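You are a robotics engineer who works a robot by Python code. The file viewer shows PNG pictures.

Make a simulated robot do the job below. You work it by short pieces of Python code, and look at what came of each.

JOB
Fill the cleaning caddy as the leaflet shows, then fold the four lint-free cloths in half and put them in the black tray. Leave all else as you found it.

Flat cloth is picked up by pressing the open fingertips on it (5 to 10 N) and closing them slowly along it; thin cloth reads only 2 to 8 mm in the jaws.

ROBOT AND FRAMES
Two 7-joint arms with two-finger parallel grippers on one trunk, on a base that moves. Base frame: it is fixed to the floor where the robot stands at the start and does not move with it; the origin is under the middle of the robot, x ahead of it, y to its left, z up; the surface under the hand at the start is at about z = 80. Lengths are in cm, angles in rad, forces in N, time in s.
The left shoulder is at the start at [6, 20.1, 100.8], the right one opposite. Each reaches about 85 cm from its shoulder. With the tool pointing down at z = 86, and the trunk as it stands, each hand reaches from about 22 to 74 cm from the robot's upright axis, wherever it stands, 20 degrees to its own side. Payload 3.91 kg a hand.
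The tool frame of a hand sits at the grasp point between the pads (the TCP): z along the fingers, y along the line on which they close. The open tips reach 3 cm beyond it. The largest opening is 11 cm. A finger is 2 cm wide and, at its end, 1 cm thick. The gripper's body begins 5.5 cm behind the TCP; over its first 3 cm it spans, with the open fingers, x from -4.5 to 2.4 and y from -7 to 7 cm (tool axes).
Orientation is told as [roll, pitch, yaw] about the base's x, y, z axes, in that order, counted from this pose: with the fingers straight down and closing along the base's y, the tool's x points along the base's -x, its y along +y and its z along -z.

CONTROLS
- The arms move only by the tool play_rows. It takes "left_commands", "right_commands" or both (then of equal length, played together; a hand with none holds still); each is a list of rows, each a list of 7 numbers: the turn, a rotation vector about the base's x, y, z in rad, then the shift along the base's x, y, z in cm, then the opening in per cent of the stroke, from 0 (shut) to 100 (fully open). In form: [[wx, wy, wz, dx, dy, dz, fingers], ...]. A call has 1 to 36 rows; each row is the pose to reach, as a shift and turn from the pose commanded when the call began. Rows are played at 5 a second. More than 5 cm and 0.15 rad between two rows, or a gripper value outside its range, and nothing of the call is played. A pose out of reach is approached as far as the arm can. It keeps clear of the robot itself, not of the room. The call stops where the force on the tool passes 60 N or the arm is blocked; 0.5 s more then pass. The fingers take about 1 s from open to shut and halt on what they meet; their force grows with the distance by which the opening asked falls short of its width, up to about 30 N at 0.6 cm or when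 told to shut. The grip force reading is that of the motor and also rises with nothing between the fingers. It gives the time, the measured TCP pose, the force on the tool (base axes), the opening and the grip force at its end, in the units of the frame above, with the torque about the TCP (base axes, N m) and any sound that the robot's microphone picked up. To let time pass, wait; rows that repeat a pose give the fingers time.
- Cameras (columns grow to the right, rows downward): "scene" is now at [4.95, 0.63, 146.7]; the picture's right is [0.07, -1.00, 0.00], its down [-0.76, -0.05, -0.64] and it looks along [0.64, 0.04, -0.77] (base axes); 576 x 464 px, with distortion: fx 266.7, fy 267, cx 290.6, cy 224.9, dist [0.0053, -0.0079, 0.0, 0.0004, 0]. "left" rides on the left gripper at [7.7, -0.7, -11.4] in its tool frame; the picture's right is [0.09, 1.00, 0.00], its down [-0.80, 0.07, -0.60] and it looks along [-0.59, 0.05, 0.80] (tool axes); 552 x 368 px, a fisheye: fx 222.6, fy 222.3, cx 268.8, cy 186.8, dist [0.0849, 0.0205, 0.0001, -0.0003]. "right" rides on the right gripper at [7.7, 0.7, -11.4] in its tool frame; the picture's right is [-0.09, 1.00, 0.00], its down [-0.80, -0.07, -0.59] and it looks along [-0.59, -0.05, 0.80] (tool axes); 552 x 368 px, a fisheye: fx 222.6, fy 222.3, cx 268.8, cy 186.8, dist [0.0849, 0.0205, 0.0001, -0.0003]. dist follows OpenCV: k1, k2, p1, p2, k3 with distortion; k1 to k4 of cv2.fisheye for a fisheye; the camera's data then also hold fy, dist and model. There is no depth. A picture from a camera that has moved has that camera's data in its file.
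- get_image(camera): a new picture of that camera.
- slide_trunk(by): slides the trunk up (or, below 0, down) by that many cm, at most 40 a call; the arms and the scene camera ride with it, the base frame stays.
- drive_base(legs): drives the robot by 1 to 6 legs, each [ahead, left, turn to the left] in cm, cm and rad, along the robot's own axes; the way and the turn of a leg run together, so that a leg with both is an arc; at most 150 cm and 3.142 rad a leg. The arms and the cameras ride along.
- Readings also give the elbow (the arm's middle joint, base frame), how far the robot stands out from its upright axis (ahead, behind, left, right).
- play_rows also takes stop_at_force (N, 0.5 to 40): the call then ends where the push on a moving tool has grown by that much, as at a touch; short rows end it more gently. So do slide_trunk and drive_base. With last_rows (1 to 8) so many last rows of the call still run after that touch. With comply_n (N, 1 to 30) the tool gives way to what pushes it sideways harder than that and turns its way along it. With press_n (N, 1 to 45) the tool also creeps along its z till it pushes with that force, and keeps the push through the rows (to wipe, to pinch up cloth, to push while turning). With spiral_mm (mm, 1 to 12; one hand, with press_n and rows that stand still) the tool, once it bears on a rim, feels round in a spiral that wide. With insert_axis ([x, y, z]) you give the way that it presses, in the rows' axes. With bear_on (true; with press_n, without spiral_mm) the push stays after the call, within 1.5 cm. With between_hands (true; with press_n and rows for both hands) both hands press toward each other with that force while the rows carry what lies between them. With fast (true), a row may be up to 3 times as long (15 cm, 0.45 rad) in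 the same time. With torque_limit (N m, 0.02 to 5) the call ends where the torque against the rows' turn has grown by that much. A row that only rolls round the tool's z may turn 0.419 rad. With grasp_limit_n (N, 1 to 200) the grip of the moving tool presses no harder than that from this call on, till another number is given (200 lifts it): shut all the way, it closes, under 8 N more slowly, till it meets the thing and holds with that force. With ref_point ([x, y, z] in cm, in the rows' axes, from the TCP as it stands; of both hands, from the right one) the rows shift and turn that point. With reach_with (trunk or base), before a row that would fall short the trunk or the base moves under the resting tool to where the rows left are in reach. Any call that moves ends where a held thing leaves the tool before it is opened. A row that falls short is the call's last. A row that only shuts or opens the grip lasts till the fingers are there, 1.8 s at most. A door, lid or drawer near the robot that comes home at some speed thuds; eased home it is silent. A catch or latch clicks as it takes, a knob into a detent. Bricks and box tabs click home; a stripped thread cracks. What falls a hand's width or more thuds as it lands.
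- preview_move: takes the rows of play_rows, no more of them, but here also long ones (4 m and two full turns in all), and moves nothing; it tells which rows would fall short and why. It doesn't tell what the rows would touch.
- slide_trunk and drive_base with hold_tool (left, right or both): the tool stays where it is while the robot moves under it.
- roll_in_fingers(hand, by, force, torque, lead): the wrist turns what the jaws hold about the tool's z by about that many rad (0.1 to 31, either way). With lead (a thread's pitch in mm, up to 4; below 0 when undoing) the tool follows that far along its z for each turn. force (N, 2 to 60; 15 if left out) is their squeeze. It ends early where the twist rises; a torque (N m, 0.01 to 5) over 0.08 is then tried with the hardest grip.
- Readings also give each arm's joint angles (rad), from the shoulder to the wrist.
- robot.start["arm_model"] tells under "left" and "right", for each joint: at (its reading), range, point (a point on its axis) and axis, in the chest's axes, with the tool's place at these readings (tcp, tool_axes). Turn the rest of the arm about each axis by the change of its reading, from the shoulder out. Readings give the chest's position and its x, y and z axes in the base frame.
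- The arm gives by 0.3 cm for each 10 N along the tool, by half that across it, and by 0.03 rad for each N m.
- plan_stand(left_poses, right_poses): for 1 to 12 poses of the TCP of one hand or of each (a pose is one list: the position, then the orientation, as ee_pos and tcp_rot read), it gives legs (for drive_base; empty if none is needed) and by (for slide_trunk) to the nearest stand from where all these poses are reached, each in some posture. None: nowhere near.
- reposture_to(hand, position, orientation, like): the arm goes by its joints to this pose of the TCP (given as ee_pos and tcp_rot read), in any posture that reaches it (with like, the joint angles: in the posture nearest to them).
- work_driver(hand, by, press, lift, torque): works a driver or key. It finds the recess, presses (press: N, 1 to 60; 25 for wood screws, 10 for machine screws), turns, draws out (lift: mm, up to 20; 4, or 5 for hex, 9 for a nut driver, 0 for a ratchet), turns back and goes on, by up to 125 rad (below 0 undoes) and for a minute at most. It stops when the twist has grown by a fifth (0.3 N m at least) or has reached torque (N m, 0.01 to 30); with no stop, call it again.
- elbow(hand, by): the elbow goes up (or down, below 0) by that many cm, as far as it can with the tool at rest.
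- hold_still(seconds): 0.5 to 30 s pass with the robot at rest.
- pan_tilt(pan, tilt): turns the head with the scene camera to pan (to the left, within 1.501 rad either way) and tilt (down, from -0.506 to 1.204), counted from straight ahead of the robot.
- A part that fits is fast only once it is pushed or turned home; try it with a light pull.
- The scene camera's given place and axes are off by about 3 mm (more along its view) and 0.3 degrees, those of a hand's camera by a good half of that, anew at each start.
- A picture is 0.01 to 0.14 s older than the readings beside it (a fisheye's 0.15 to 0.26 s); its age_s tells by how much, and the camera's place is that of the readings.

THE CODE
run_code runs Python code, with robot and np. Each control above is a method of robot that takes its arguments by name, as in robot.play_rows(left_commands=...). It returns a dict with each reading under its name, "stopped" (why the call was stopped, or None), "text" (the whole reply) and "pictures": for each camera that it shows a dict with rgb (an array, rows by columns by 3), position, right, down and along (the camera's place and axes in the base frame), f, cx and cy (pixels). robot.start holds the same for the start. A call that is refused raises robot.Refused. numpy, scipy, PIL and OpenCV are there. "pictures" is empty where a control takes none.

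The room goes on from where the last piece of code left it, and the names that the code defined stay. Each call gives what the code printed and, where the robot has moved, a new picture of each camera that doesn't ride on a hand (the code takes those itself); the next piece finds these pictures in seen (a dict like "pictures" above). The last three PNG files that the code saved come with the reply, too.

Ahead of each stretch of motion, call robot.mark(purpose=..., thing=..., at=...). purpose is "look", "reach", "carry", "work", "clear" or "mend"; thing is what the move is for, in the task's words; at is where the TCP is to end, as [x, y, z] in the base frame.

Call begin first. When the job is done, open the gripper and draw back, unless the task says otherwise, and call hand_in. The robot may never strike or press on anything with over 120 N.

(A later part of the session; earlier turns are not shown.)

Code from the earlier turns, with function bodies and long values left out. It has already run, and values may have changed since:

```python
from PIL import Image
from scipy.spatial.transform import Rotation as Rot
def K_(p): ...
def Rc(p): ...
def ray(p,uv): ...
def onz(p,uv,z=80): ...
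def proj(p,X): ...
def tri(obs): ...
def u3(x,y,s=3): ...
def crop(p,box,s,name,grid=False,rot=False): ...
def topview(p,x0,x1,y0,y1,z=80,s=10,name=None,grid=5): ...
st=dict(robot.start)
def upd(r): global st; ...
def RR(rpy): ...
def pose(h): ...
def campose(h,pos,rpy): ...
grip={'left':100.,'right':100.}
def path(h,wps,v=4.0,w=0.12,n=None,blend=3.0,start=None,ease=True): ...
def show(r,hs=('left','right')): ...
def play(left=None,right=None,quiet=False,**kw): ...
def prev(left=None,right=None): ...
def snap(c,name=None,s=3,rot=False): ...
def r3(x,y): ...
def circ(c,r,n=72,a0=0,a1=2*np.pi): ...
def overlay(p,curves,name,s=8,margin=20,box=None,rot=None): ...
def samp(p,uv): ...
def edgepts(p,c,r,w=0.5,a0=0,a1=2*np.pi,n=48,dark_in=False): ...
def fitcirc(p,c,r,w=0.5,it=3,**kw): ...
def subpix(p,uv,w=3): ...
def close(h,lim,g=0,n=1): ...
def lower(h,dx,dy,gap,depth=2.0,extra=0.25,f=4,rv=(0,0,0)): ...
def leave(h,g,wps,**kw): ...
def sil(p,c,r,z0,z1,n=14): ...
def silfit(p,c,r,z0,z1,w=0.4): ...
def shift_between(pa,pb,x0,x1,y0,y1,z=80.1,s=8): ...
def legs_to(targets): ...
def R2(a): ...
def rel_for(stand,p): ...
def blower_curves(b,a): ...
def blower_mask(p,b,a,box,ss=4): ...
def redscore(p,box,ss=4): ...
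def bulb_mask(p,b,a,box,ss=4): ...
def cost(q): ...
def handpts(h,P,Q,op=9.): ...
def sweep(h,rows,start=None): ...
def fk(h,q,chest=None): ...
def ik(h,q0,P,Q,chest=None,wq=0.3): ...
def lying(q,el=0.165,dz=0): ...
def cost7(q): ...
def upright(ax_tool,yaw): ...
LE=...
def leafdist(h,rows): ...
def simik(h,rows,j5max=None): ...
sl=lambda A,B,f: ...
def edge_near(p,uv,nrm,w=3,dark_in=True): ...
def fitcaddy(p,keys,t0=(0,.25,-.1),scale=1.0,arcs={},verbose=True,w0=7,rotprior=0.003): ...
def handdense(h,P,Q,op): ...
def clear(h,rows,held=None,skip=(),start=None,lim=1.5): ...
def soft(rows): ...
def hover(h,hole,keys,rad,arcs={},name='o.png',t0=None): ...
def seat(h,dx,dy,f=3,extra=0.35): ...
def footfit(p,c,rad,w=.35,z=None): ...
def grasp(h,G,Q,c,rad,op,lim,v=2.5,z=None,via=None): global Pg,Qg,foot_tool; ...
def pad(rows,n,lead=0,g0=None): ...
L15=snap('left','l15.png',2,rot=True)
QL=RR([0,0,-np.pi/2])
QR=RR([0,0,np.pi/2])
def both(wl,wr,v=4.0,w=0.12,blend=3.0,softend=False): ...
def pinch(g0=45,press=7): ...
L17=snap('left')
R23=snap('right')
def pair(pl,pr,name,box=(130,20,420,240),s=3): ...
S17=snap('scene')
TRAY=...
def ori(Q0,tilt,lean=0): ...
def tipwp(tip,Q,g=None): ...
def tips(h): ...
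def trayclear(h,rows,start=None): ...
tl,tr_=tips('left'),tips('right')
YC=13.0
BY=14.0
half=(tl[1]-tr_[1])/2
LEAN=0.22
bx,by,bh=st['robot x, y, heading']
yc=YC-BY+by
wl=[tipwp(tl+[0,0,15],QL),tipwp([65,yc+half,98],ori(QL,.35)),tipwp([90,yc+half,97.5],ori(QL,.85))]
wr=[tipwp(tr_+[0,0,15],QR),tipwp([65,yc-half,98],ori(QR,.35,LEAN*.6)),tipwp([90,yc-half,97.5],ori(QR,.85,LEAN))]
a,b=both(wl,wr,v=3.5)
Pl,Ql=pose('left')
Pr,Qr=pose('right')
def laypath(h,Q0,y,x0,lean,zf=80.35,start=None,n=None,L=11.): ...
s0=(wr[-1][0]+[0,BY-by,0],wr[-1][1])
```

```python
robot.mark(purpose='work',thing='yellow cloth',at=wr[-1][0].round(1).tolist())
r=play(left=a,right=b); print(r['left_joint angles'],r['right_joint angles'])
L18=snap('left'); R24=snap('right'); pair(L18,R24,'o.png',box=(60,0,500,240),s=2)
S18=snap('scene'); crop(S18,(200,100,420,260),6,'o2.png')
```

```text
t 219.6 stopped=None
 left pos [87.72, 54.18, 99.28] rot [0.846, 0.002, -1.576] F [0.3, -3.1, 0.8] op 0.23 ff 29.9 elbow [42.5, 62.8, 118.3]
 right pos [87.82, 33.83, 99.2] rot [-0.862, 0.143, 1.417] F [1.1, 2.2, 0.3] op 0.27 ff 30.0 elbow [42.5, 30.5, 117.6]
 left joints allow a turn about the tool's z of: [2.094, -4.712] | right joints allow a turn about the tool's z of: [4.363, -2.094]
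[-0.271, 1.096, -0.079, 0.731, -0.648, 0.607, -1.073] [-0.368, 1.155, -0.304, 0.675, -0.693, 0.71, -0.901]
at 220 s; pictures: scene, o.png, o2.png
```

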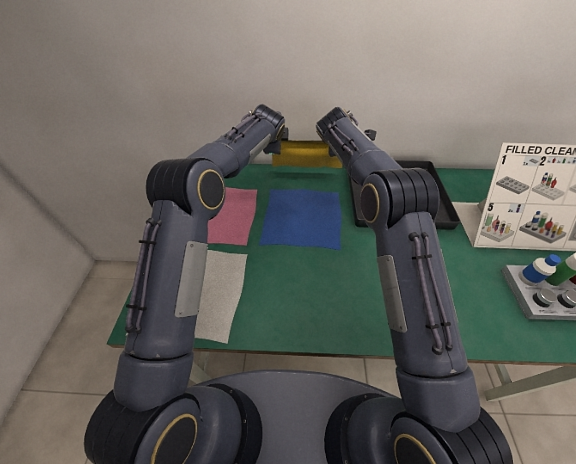

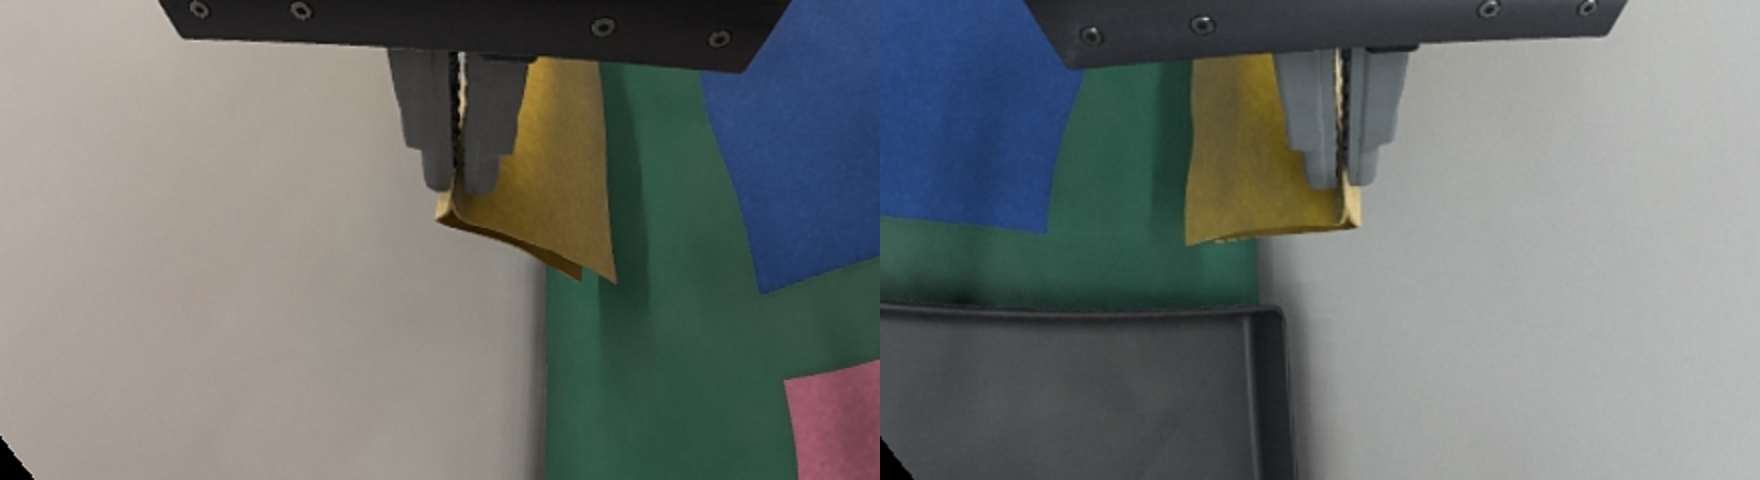

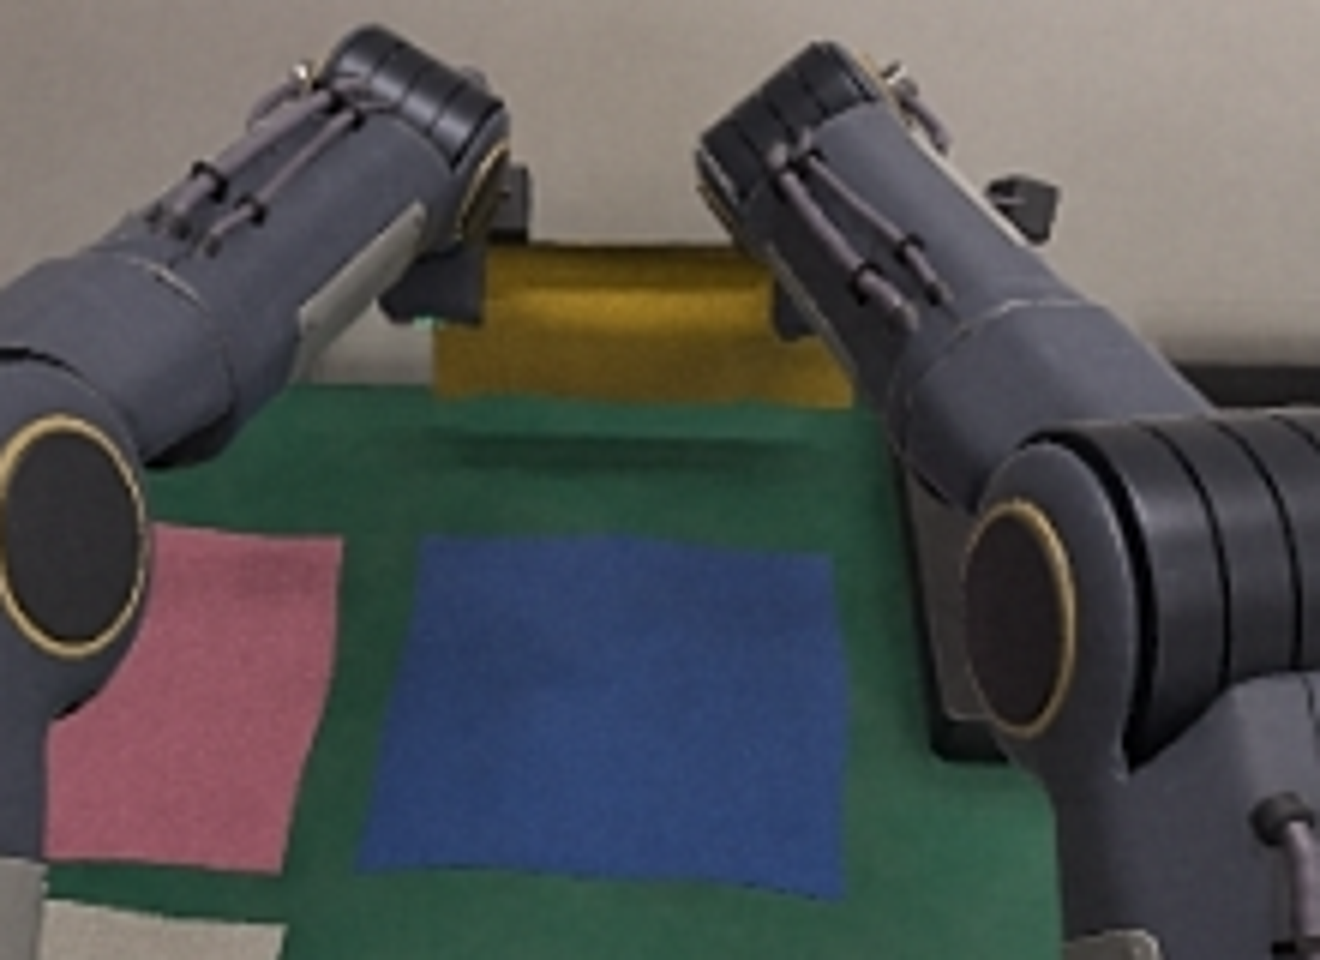

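```python
robot.mark(purpose='carry',thing='yellow cloth',at=[87.8,3.6,99.2])
r=upd(robot.drive_base(legs=legs_to([(8.0,BY+.7,0.003)])[0])); show(r); print(r['robot x, y, heading'],tips('left'),tips('right'))
L19=snap('left'); R25=snap('right'); pair(L19,R25,'o.png',box=(60,0,500,240),s=2)
def laypath(Q0,y,x0,lean,zf=80.4,L=11.,drag=0.):
    pts=[(0,L+1.3,.85),(-2.8,L-1.1,.8),(-6.2,7.5,.71),(-9.2,4.7,.61),(-11.6,2.3,.5),(-13.3-drag,0.8,.42)]
    return [tipwp([x0+dx,y,zf+hh],ori(Q0,t,lean)) for dx,hh,t in pts]
a,b=both(laypath(QL,YC+half,92,0),laypath(QR,YC-half,92,LEAN),v=2.0,w=.08,blend=2)
trayclear('left',a); trayclear('right',b); prev(left=a,right=b); print(len(a))
```

```text
t 222.0 stopped=None
 left pos [87.6, 24.04, 99.28] rot [0.846, 0.0, -1.58] F [0.1, -3.1, 0.4] op 0.23 ff 30.4 elbow [42.4, 32.8, 118.3]
 right pos [87.61, 3.69, 99.22] rot [-0.862, 0.145, 1.414] F [1.0, 2.3, 0.4] op 0.27 ff 29.9 elbow [42.3, 0.5, 117.6]
[7.36, 14.84, 0.002] [89.84580829 24.01932973 97.29105106] [89.81543909  3.05566963 97.28773102]
left {'fing-tray': 3.1, 'body-tray': 2.1}
right {'fing-tray': 5.3, 'body-tray': 1.5, 'cam-leaf': 2.6}
every row is in reach
13
at 222 s; pictures: scene, o.png
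```

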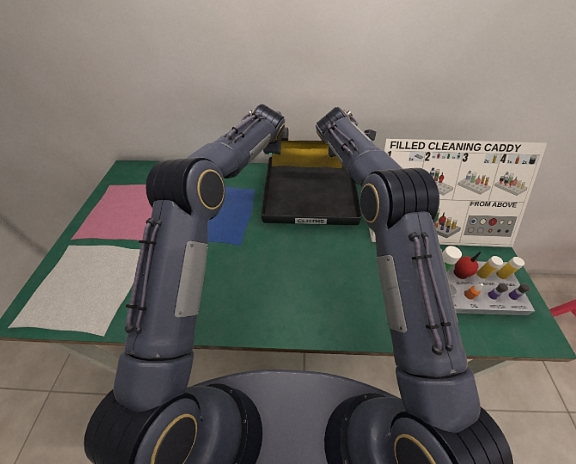

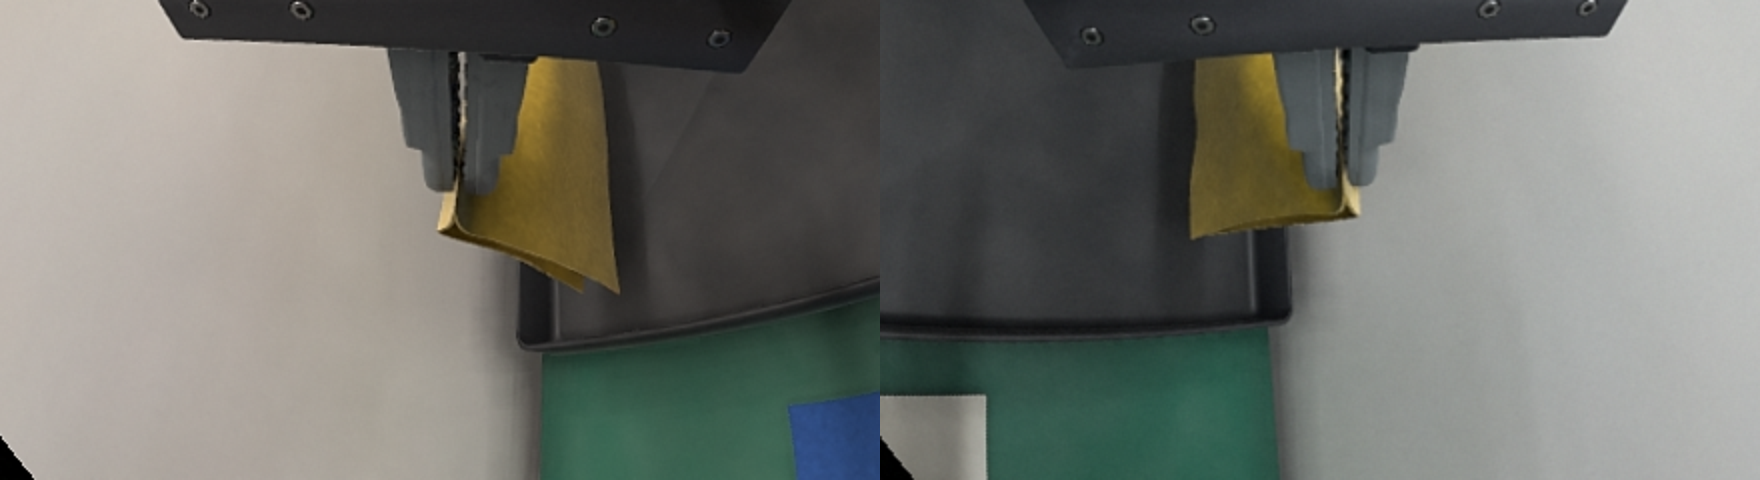

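```python
YC=12.8
a,b=both(laypath(QL,YC+half,92,0),laypath(QR,YC-half,92,LEAN),v=2.0,w=.08,blend=2)
robot.mark(purpose='carry',thing='yellow cloth',at=laypath(QR,YC-half,92,LEAN)[-1][0].round(1).tolist())
r=play(left=a,right=b); print(tips('left'),tips('right'))
L20=snap('left'); R26=snap('right'); pair(L20,R26,'o.png',box=(60,0,500,240),s=2)
S19=snap('scene'); crop(S19,(240,130,380,240),9,'o2.png')
```

```text
t 225.6 stopped=None
 left pos [77.44, 23.16, 83.97] rot [0.422, 0.0, -1.572] F [-0.2, -1.3, 0.2] op 0.23 ff 30.1 elbow [43.0, 33.5, 117.3]
 right pos [77.45, 2.92, 83.82] rot [-0.428, 0.201, 1.48] F [1.1, 1.5, 0.4] op 0.23 ff 30.4 elbow [42.81, -0.7, 117.2]
 left joints allow a turn about the tool's z of: [2.094, -4.712] | right joints allow a turn about the tool's z of: [4.538, -2.269]
[78.66875655 23.15852098 81.23318522] [78.64061822  2.26442289 81.14555671]
at 226 s; pictures: scene, o.png, o2.png
```

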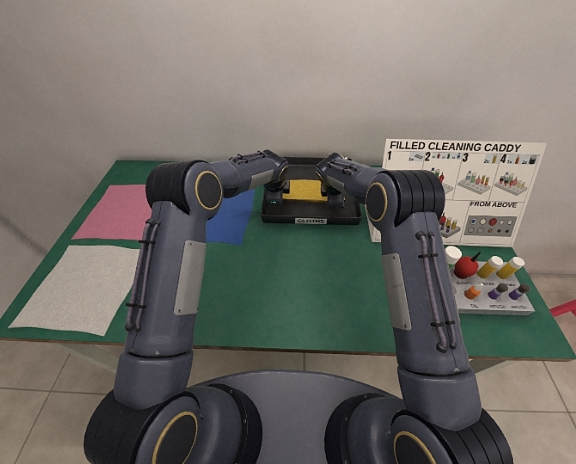

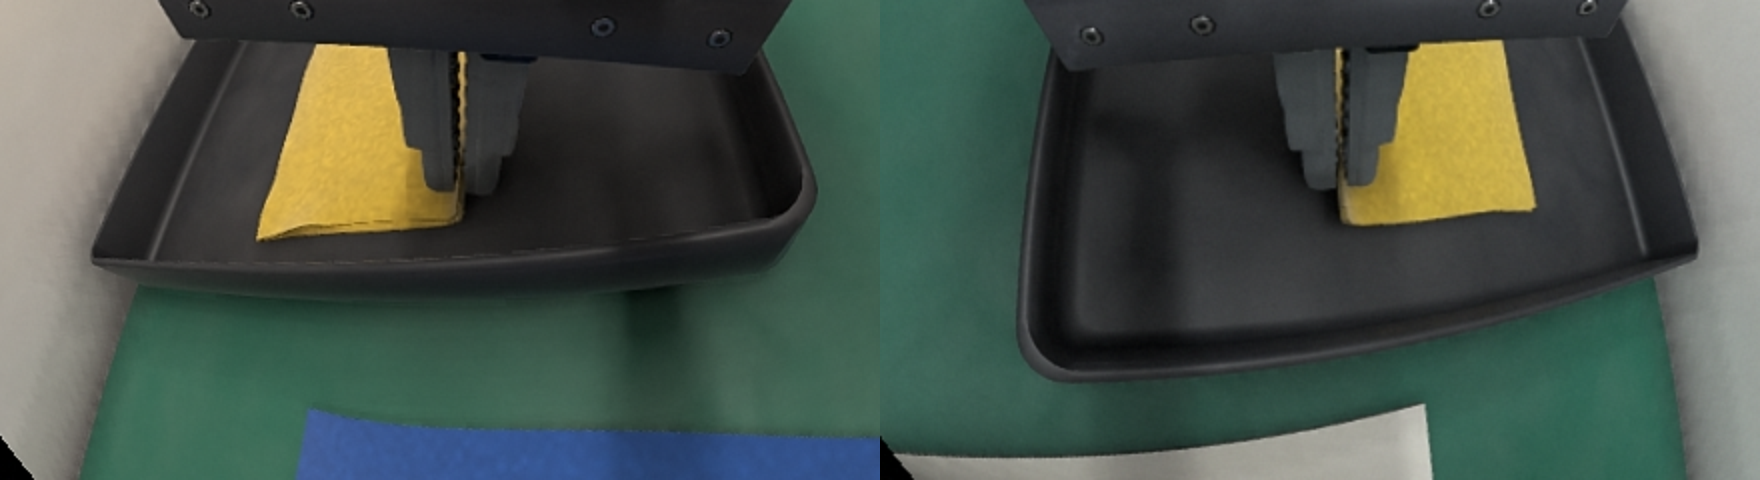

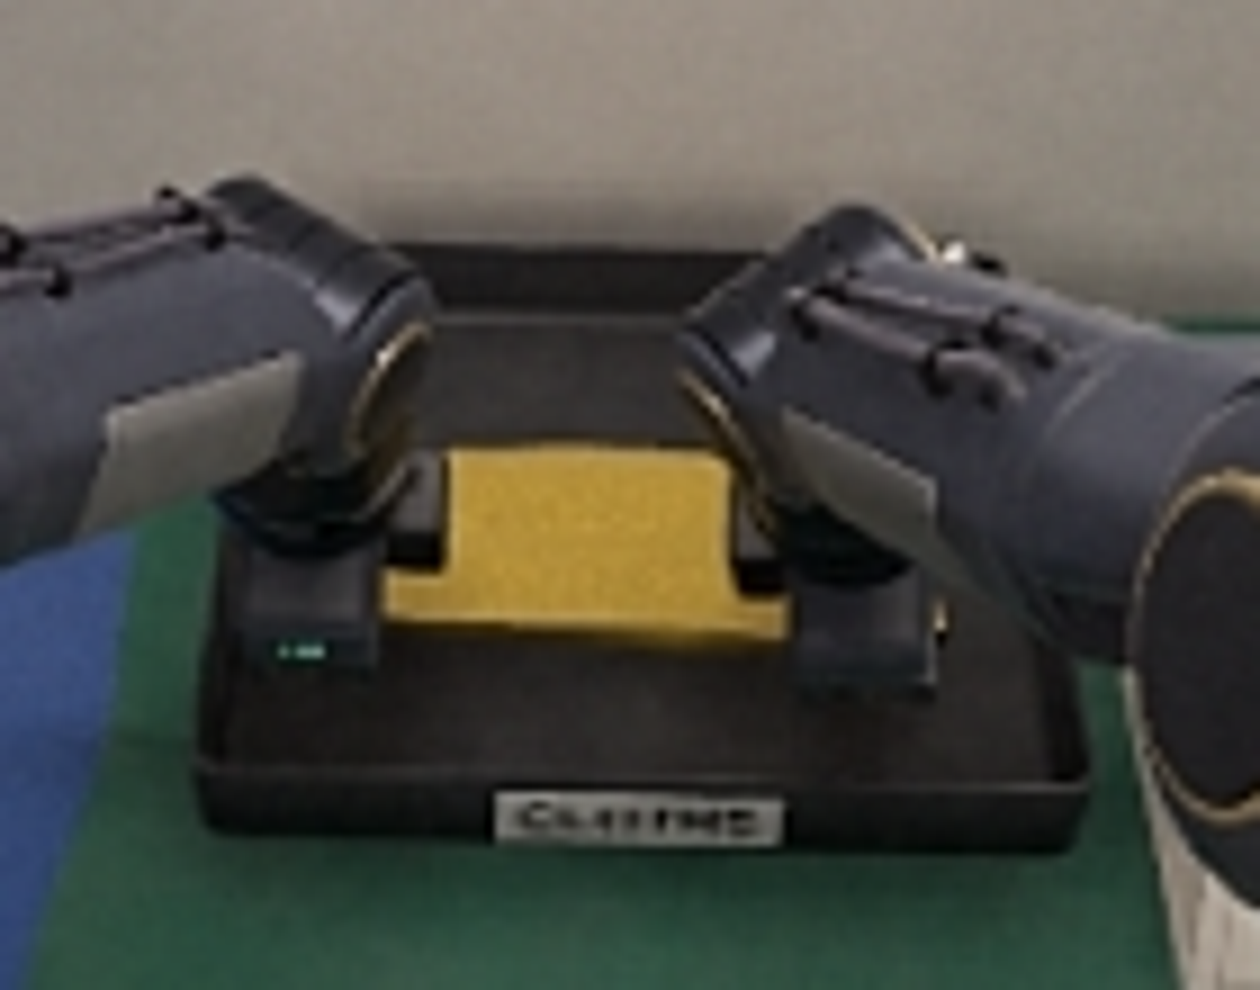

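```python
def letgo(wl,wr,v=3.5):
    head=np.array([[0,0,0,0,0,.15,22],[0,0,0,0,0,.3,22],[0,0,0,-.2,0,.4,22],[0,0,0,-1.5,0,.6,22],[0,0,0,-3,0,1.3,22]],float)
    out=[]; S={h:(pose(h)[0]+head[-1,3:6],pose(h)[1]) for h in('left','right')}
    W={'left':[(S['left'][0]+[-1,0,5],None,22)]+wl,'right':[(S['right'][0]+[-1,.5,5],None,22)]+wr}
    for h in S: grip[h]=22
    n=max(len(path(h,W[h],v,start=S[h])) for h in S)
    for h in S:
        rows=path(h,W[h],v,n=n,start=S[h]); rows[:,3:6]+=head[-1,3:6]; out.append(np.vstack([head,rows]))
    return out
a,b=letgo([([71.6,29.4,93],QL,45)],[([71.6,8.5,93],QR,45)])
trayclear('left',a); trayclear('right',b); x=prev(left=a,right=b); assert x['text'].startswith('every')
robot.mark(purpose='clear',thing='yellow cloth',at=[71.6,8.5,93])
r=play(left=a,right=b)
L21=snap('left'); R27=snap('right'); S20=snap('scene')
Image.fromarray(np.hstack([topview(L21,66,102,-6,30,80.6,s=16),topview(S20,66,102,-6,30,81.1,s=16),topview(R27,66,102,-6,30,80.5,s=16)])).save('top.png')
pair(L21,R27,'o.png',box=(60,0,500,240),s=2)
```

```text
left {'fing-tray': 2.7, 'body-tray': 2.3}
right {'fing-tray': 2.7, 'body-tray': 1.6, 'cam-leaf': 2.3}
every row is in reach
t 228.6 stopped=None
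 left pos [71.63, 29.41, 92.97] rot [-0.003, -0.002, -1.574] F [-0.6, -0.3, 0.0] op 5.02 ff 0.0 elbow [41.7, 37.4, 119.3]
 right pos [71.62, 8.47, 93.08] rot [0.0, 0.002, 1.572] F [0.9, 0.8, 0.3] op 5.05 ff 0.1 elbow [42.4, -2.4, 118.2]
 left joints allow a turn about the tool's z of: [1.745, -4.712] | right joints allow a turn about the tool's z of: [4.538, -1.92]
at 229 s; pictures: scene, top.png, o.png
```

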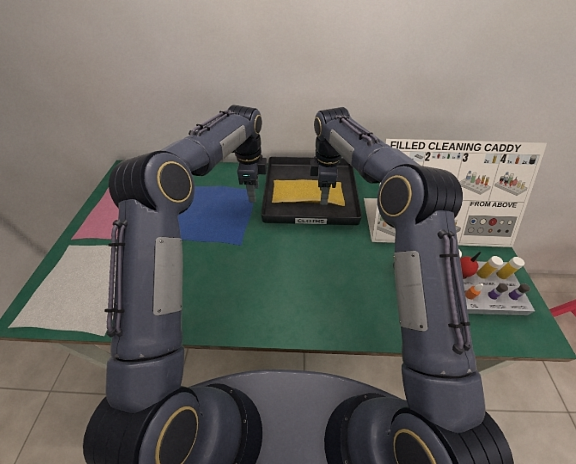

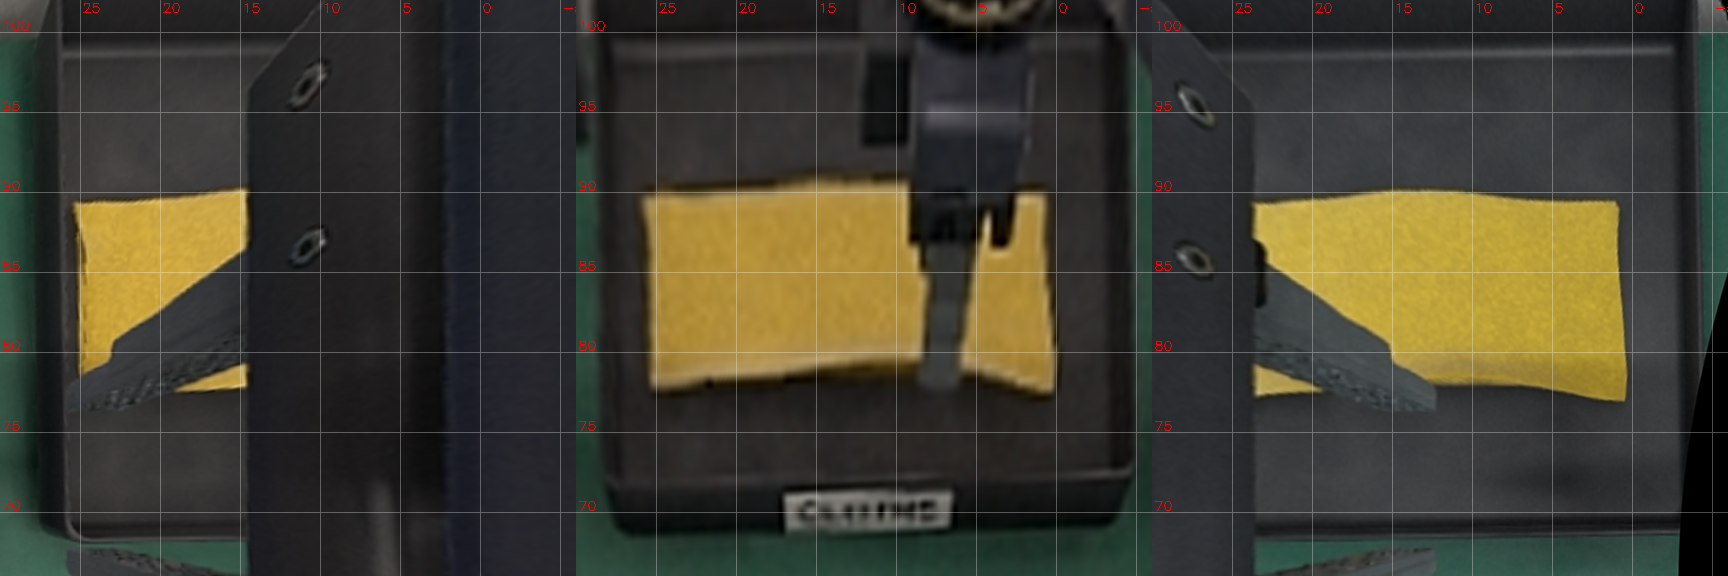

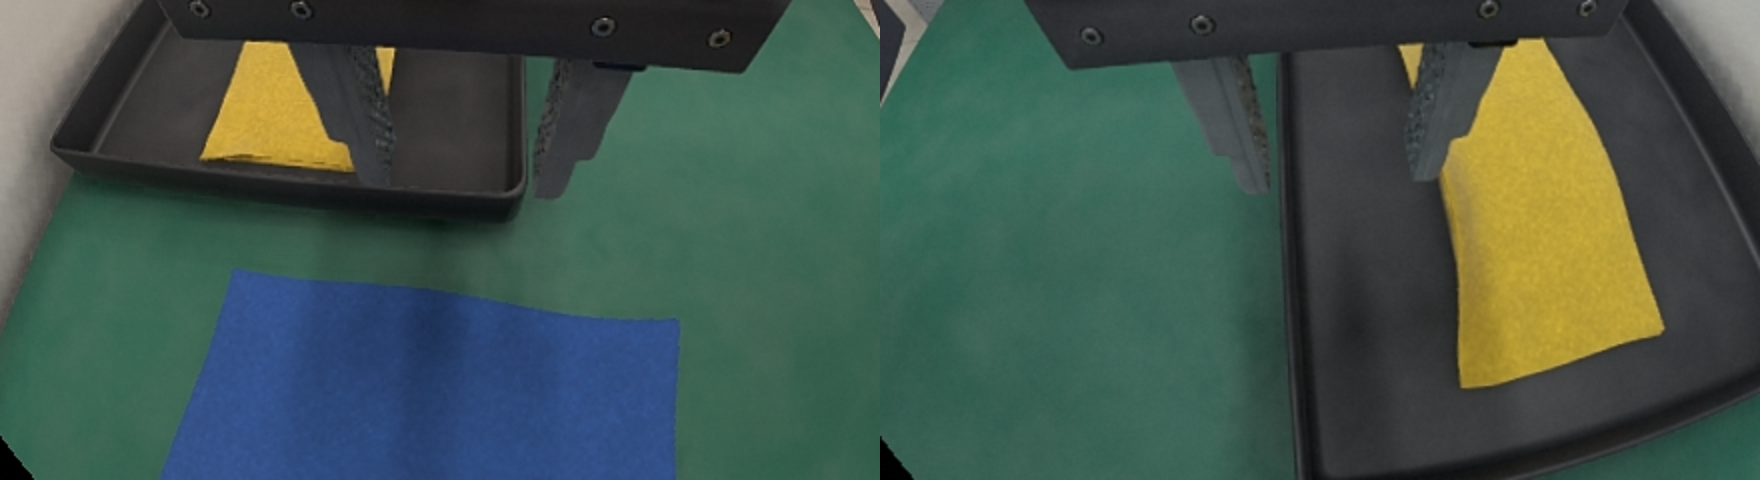

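```python
robot.mark(purpose='reach',thing='blue cloth',at=[72.2,34.2,93])
r=upd(robot.drive_base(legs=legs_to([(8.0,40.5,0.0)])[0])); show(r); print(r['robot x, y, heading'])
L22=snap('left'); R28=snap('right')
Image.fromarray(np.hstack([topview(L22,56,88,28,62,80.25,s=22),topview(R28,56,88,28,62,80.15,s=22)])).save('top.png')
```

```text
t 230.8 stopped=None
 left pos [72.4, 54.87, 92.98] rot [-0.002, -0.002, -1.58] F [-0.3, 0.1, -0.1] op 5.02 ff 0.1 elbow [42.5, 63.0, 119.4]
 right pos [72.29, 33.92, 93.09] rot [-0.002, 0.002, 1.567] F [0.8, 0.7, 0.5] op 5.05 ff 0.0 elbow [43.0, 23.1, 118.2]
[8.39, 40.77, -0.003]
at 231 s; pictures: scene, top.png
```

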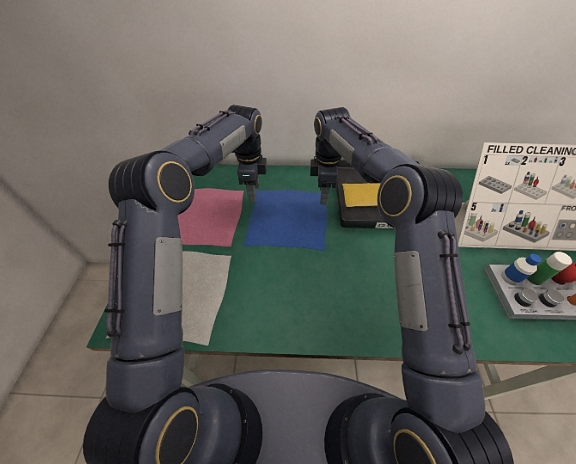

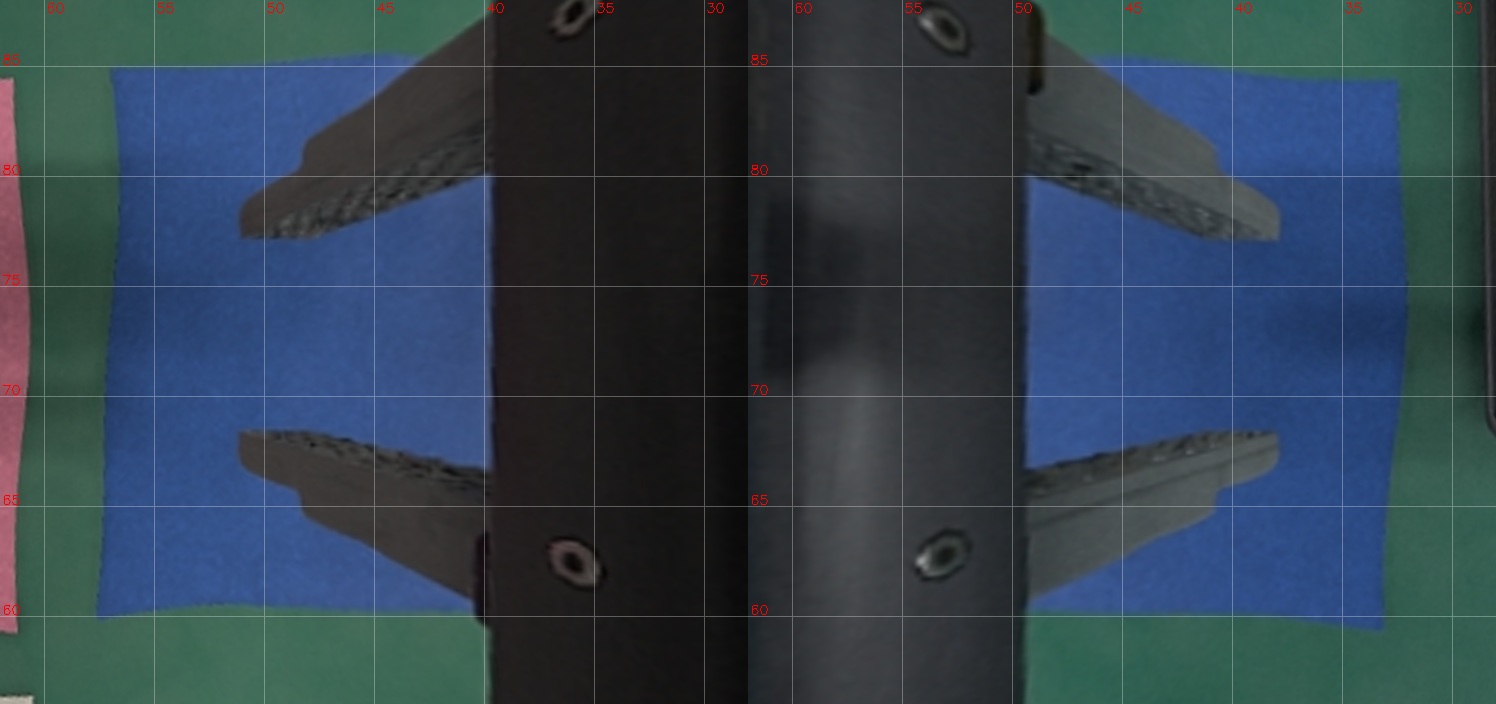

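```python
robot.mark(purpose='reach',thing='blue cloth',at=[72.1,34.1,83.5])
a,b=both([([72.6,55.1,83.55],QL,45)],[([72.1,34.1,83.55],QR,45)],v=3); x=prev(left=a,right=b); assert x['text'].startswith('every')
r=play(left=a,right=b)
robot.mark(purpose='work',thing='blue cloth',at=[72.1,34.1,83.1])
r=pinch()
L23=snap('left'); R29=snap('right'); S21=snap('scene')
Image.fromarray(np.hstack([topview(L23,56,88,36,62,80.25,s=20),topview(S21,56,88,28,62,80.7,s=20),topview(R29,56,88,28,54,80.15,s=20)])).save('top.png')
```

```text
every row is in reach
t 232.3 stopped=None
 left pos [72.56, 55.1, 83.59] rot [-0.004, -0.002, -1.569] F [-0.4, 0.4, 0.1] op 5.02 ff 0.1 elbow [44.5, 63.2, 115.9]
 right pos [72.04, 34.06, 83.46] rot [0.0, 0.002, 1.566] F [1.1, 0.9, 0.4] op 5.05 ff 0.1 elbow [44.6, 23.2, 115.2]
 left joints allow a turn about the tool's z of: [1.92, -4.712] | right joints allow a turn about the tool's z of: [4.538, -1.92]
t 236.2 stopped=None
 left pos [72.61, 55.06, 83.08] rot [0.005, -0.002, -1.566] F [0.6, 0.1, 7.0] op 0.23 ff 29.8 elbow [44.6, 63.1, 115.6]
 right pos [72.11, 34.1, 83.16] rot [0.0, -0.002, 1.569] F [-1.0, 1.7, 7.4] op 0.27 ff 29.4 elbow [44.8, 23.2, 114.8]
 left joints allow a turn about the tool's z of: [1.92, -4.712] | right joints allow a turn about the tool's z of: [4.538, -1.92]
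at 236 s; pictures: scene, top.png
```

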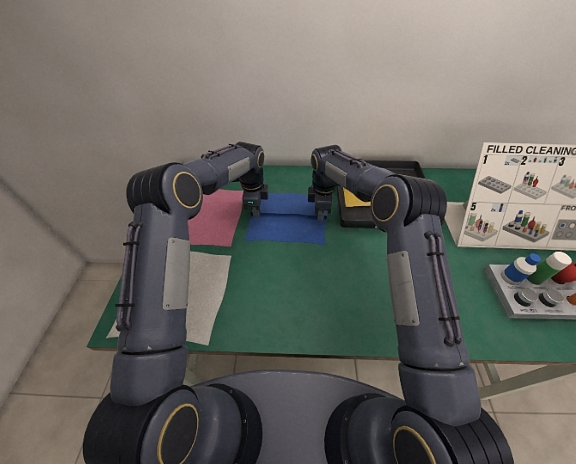

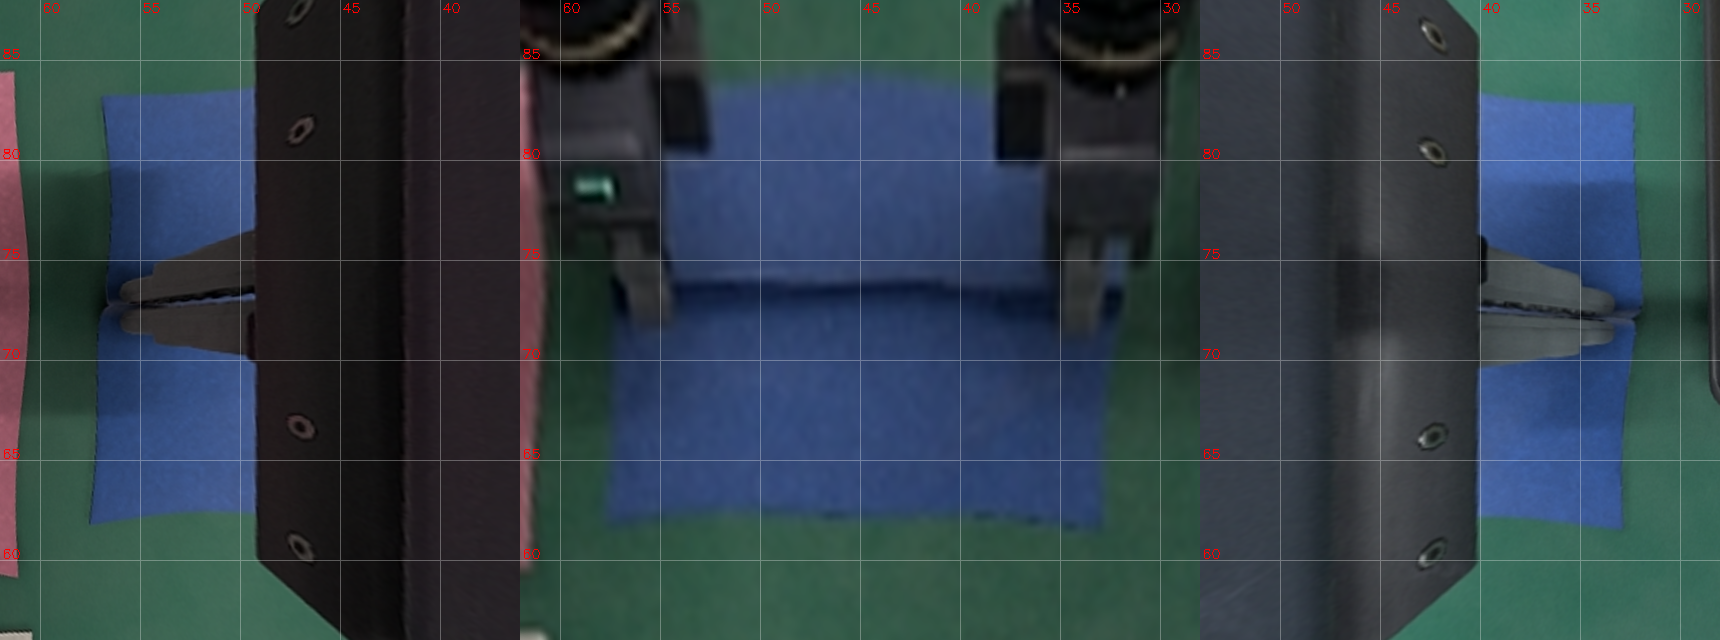

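```python
def lift_fold(name,xpre,BY,zpre=97.8,mid=None):
    global half
    tl,tr_=tips('left'),tips('right'); half=np.linalg.norm(tl-tr_)/2
    bx,by,bh=st['robot x, y, heading']; yc=YC+.6-BY+by; xp=xpre-8+bx
    t1=.2 if tl[0]-bx>55 else 0
    wl=[tipwp(tl+[0,0,14.5],ori(QL,t1))]; wr=[tipwp(tr_+[0,0,14.5],ori(QR,t1))]
    f=.5; xm=(tl[0]+xp)/2; ym=((tl[1]+tr_[1])/2+yc)/2
    wl+=[tipwp([xm,ym+half,98],ori(QL,.45)),tipwp([xp,yc+half,zpre],ori(QL,.85))]
    wr+=[tipwp([xm,ym-half,98],ori(QR,.45,LEAN*.6)),tipwp([xp,yc-half,zpre],ori(QR,.85,LEAN))]
    a,b=both(wl,wr,v=3.3); x=prev(left=a,right=b); assert x['text'].startswith('every')
    robot.mark(purpose='work',thing=name,at=wr[-1][0].round(1).tolist())
    r=play(left=a,right=b)
    pair(snap('left'),snap('right'),'o2.png',box=(60,0,500,240),s=2)
    assert r['left_opening']>.15 and r['right_opening']>.15
lift_fold('blue cloth',89,14.8)
robot.mark(purpose='carry',thing='blue cloth',at=[86.8,3.5,99.7])
r=upd(robot.drive_base(legs=legs_to([(8.0,14.8,st['robot x, y, heading'][2])])[0])); show(r); print(r['robot x, y, heading'],tips('left'),tips('right'))
pair(snap('left'),snap('right'),'o.png',box=(60,0,500,240),s=2)
```

```text
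every row is in reach
t 239.5 stopped=None
 left pos [87.12, 49.78, 99.5] rot [0.845, 0.004, -1.573] F [0.1, -2.3, 0.3] op 0.27 ff 30.3 elbow [42.2, 58.6, 119.8]
 right pos [87.21, 29.54, 99.43] rot [-0.861, 0.148, 1.405] F [0.8, 1.1, 0.0] op 0.27 ff 29.6 elbow [42.2, 26.3, 118.7]
 left joints allow a turn about the tool's z of: [2.094, -4.712] | right joints allow a turn about the tool's z of: [4.363, -2.269]
t 241.5 stopped=None
 left pos [86.78, 24.53, 99.45] rot [0.845, 0.002, -1.569] F [0.3, -2.2, 0.4] op 0.27 ff 29.9 elbow [41.9, 33.1, 119.8]
 right pos [86.82, 4.24, 99.44] rot [-0.86, 0.148, 1.408] F [0.6, 1.8, 0.3] op 0.27 ff 29.3 elbow [41.9, 0.7, 118.8]
[7.82, 14.71, 0.001] [89.02390256 24.53801318 97.45881013] [89.01668696  3.58670112 97.50408498]
at 242 s; pictures: scene, o2.png, o.png
```

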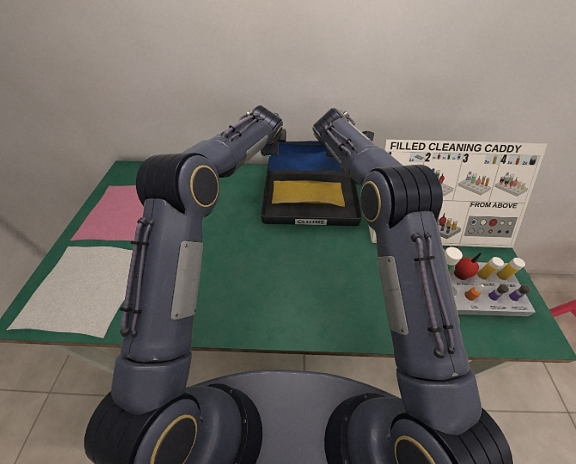

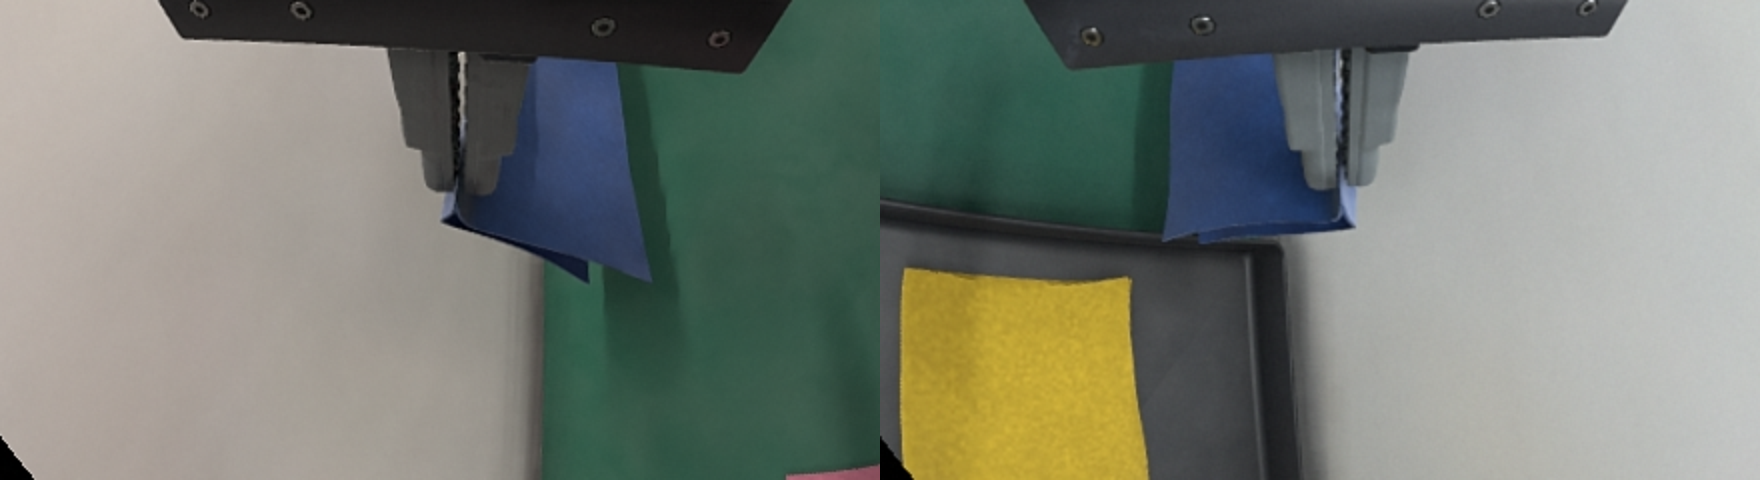

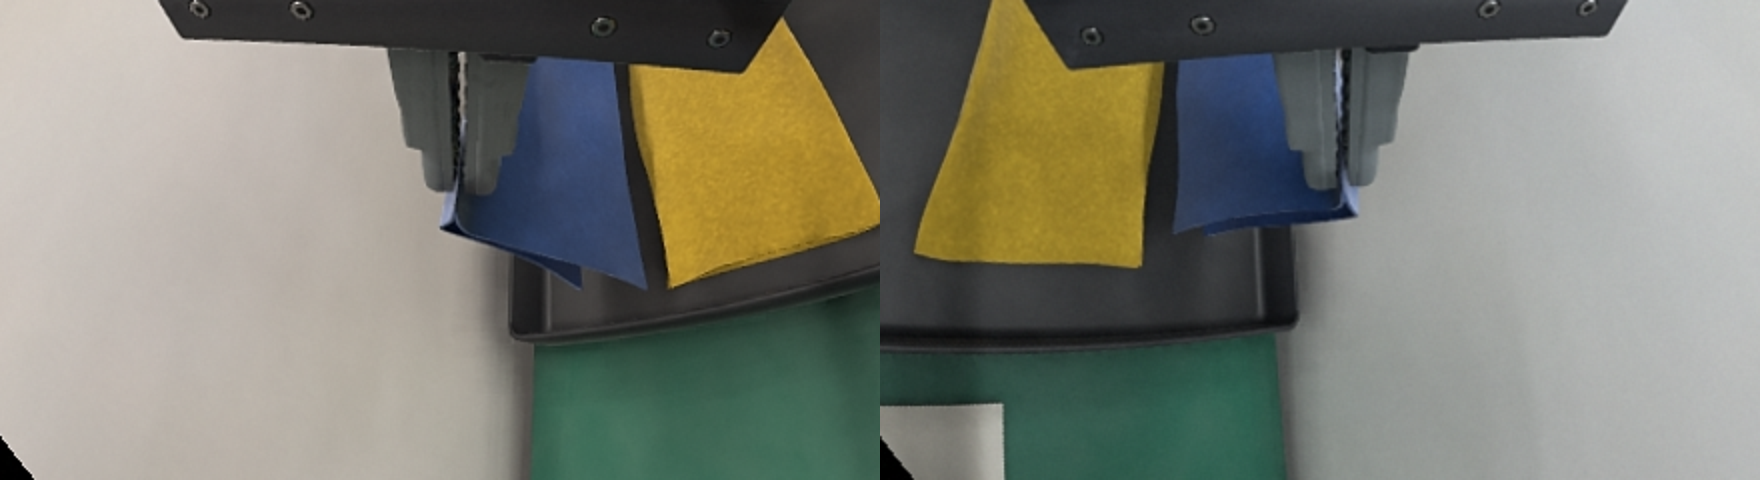

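```python
def laypath(Q0,y,xend,lean,zf,L=10.7):
    pts=[(0,L+1.2,.85),(-3,L-.5,.8),(-7,8,.71),(-10.3,5.2,.61),(-12.7,2.4,.5),(-14.1,0.8,.42)]
    return [tipwp([xend+14.1+dx,y,zf+hh],ori(Q0,t,lean)) for dx,hh,t in pts]
def lay(name,xend,zf):
    wl,wr=laypath(QL,YC+half,xend,0,zf),laypath(QR,YC-half,xend,LEAN,zf)
    a,b=both(wl,wr,v=2.0,w=.08,blend=2)
    trayclear('left',a); trayclear('right',b); x=prev(left=a,right=b); assert x['text'].startswith('every')
    robot.mark(purpose='carry',thing=name,at=wr[-1][0].round(1).tolist())
    r=play(left=a,right=b); print(tips('left'),tips('right'))
    pair(snap('left'),snap('right'),'o.png',box=(110,30,450,200),s=3)
    crop(snap('scene'),(240,130,380,240),8,'o2.png')
lay('blue cloth',78.0,80.85)
```

```text
left {'fing-tray': 3.3, 'body-tray': 2.6}
right {'fing-tray': 5.1, 'body-tray': 1.9, 'cam-leaf': 2.3}
every row is in reach
t 246.3 stopped=None
 left pos [76.78, 23.18, 84.38] rot [0.417, 0.0, -1.571] F [0.0, -1.0, 0.4] op 0.23 ff 30.3 elbow [42.9, 33.7, 118.3]
 right pos [76.72, 2.92, 84.32] rot [-0.429, 0.197, 1.478] F [1.2, 1.0, 0.2] op 0.23 ff 29.9 elbow [42.5, -1.0, 118.3]
 left joints allow a turn about the tool's z of: [2.094, -4.887] | right joints allow a turn about the tool's z of: [4.712, -2.269]
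[77.99505804 23.17975253 81.63707567] [77.91303601  2.2726891  81.64462084]
at 246 s; pictures: scene, o2.png
```

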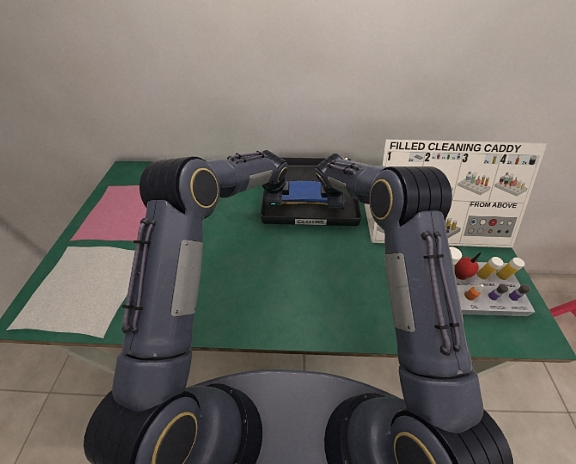

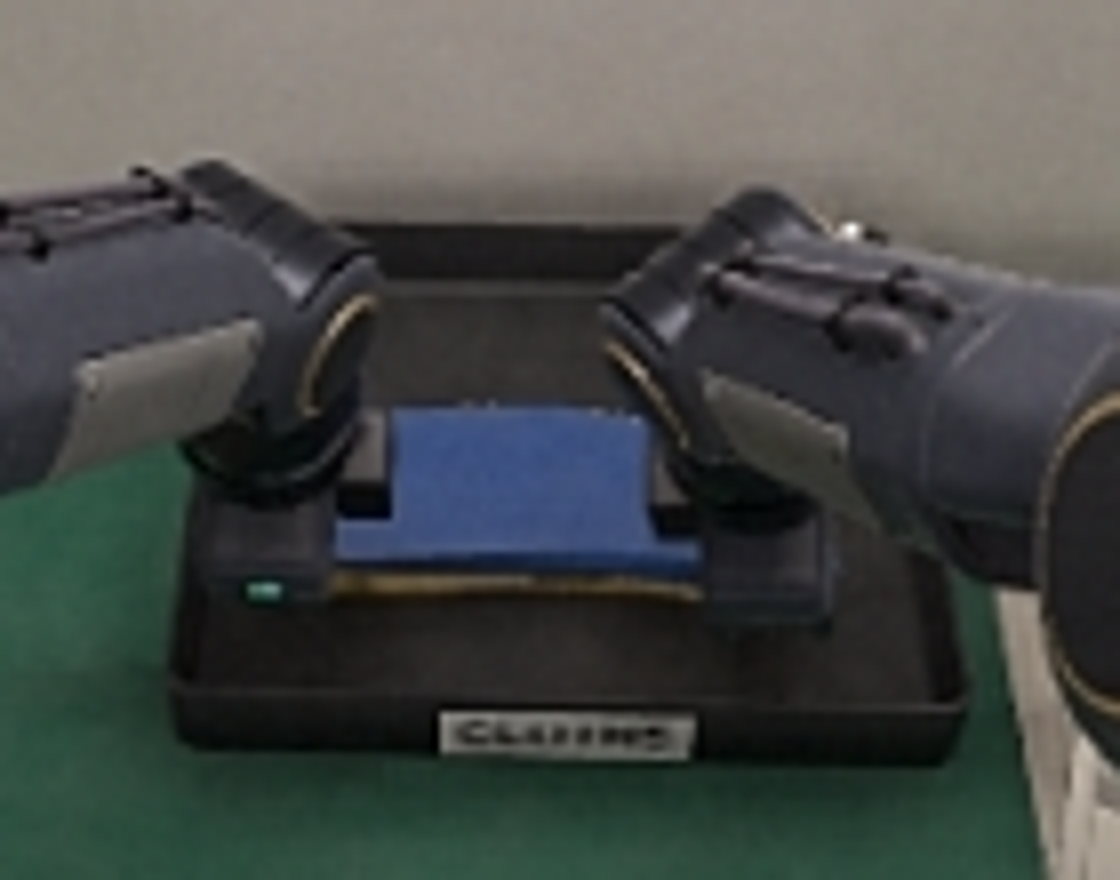

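```python
def sides(name='sides.png'):
    pl,pr=snap('left'),snap('right')
    a=np.array(Image.fromarray(pl['rgb']).crop((230,90,400,190)).resize((850,500),Image.BICUBIC).rotate(180))
    b=np.array(Image.fromarray(pr['rgb']).crop((150,90,320,190)).resize((850,500),Image.BICUBIC).rotate(180))
    Image.fromarray(np.hstack([a,b])).save(name)
sides()
```

```text
at 246 s; pictures: sides.png
```

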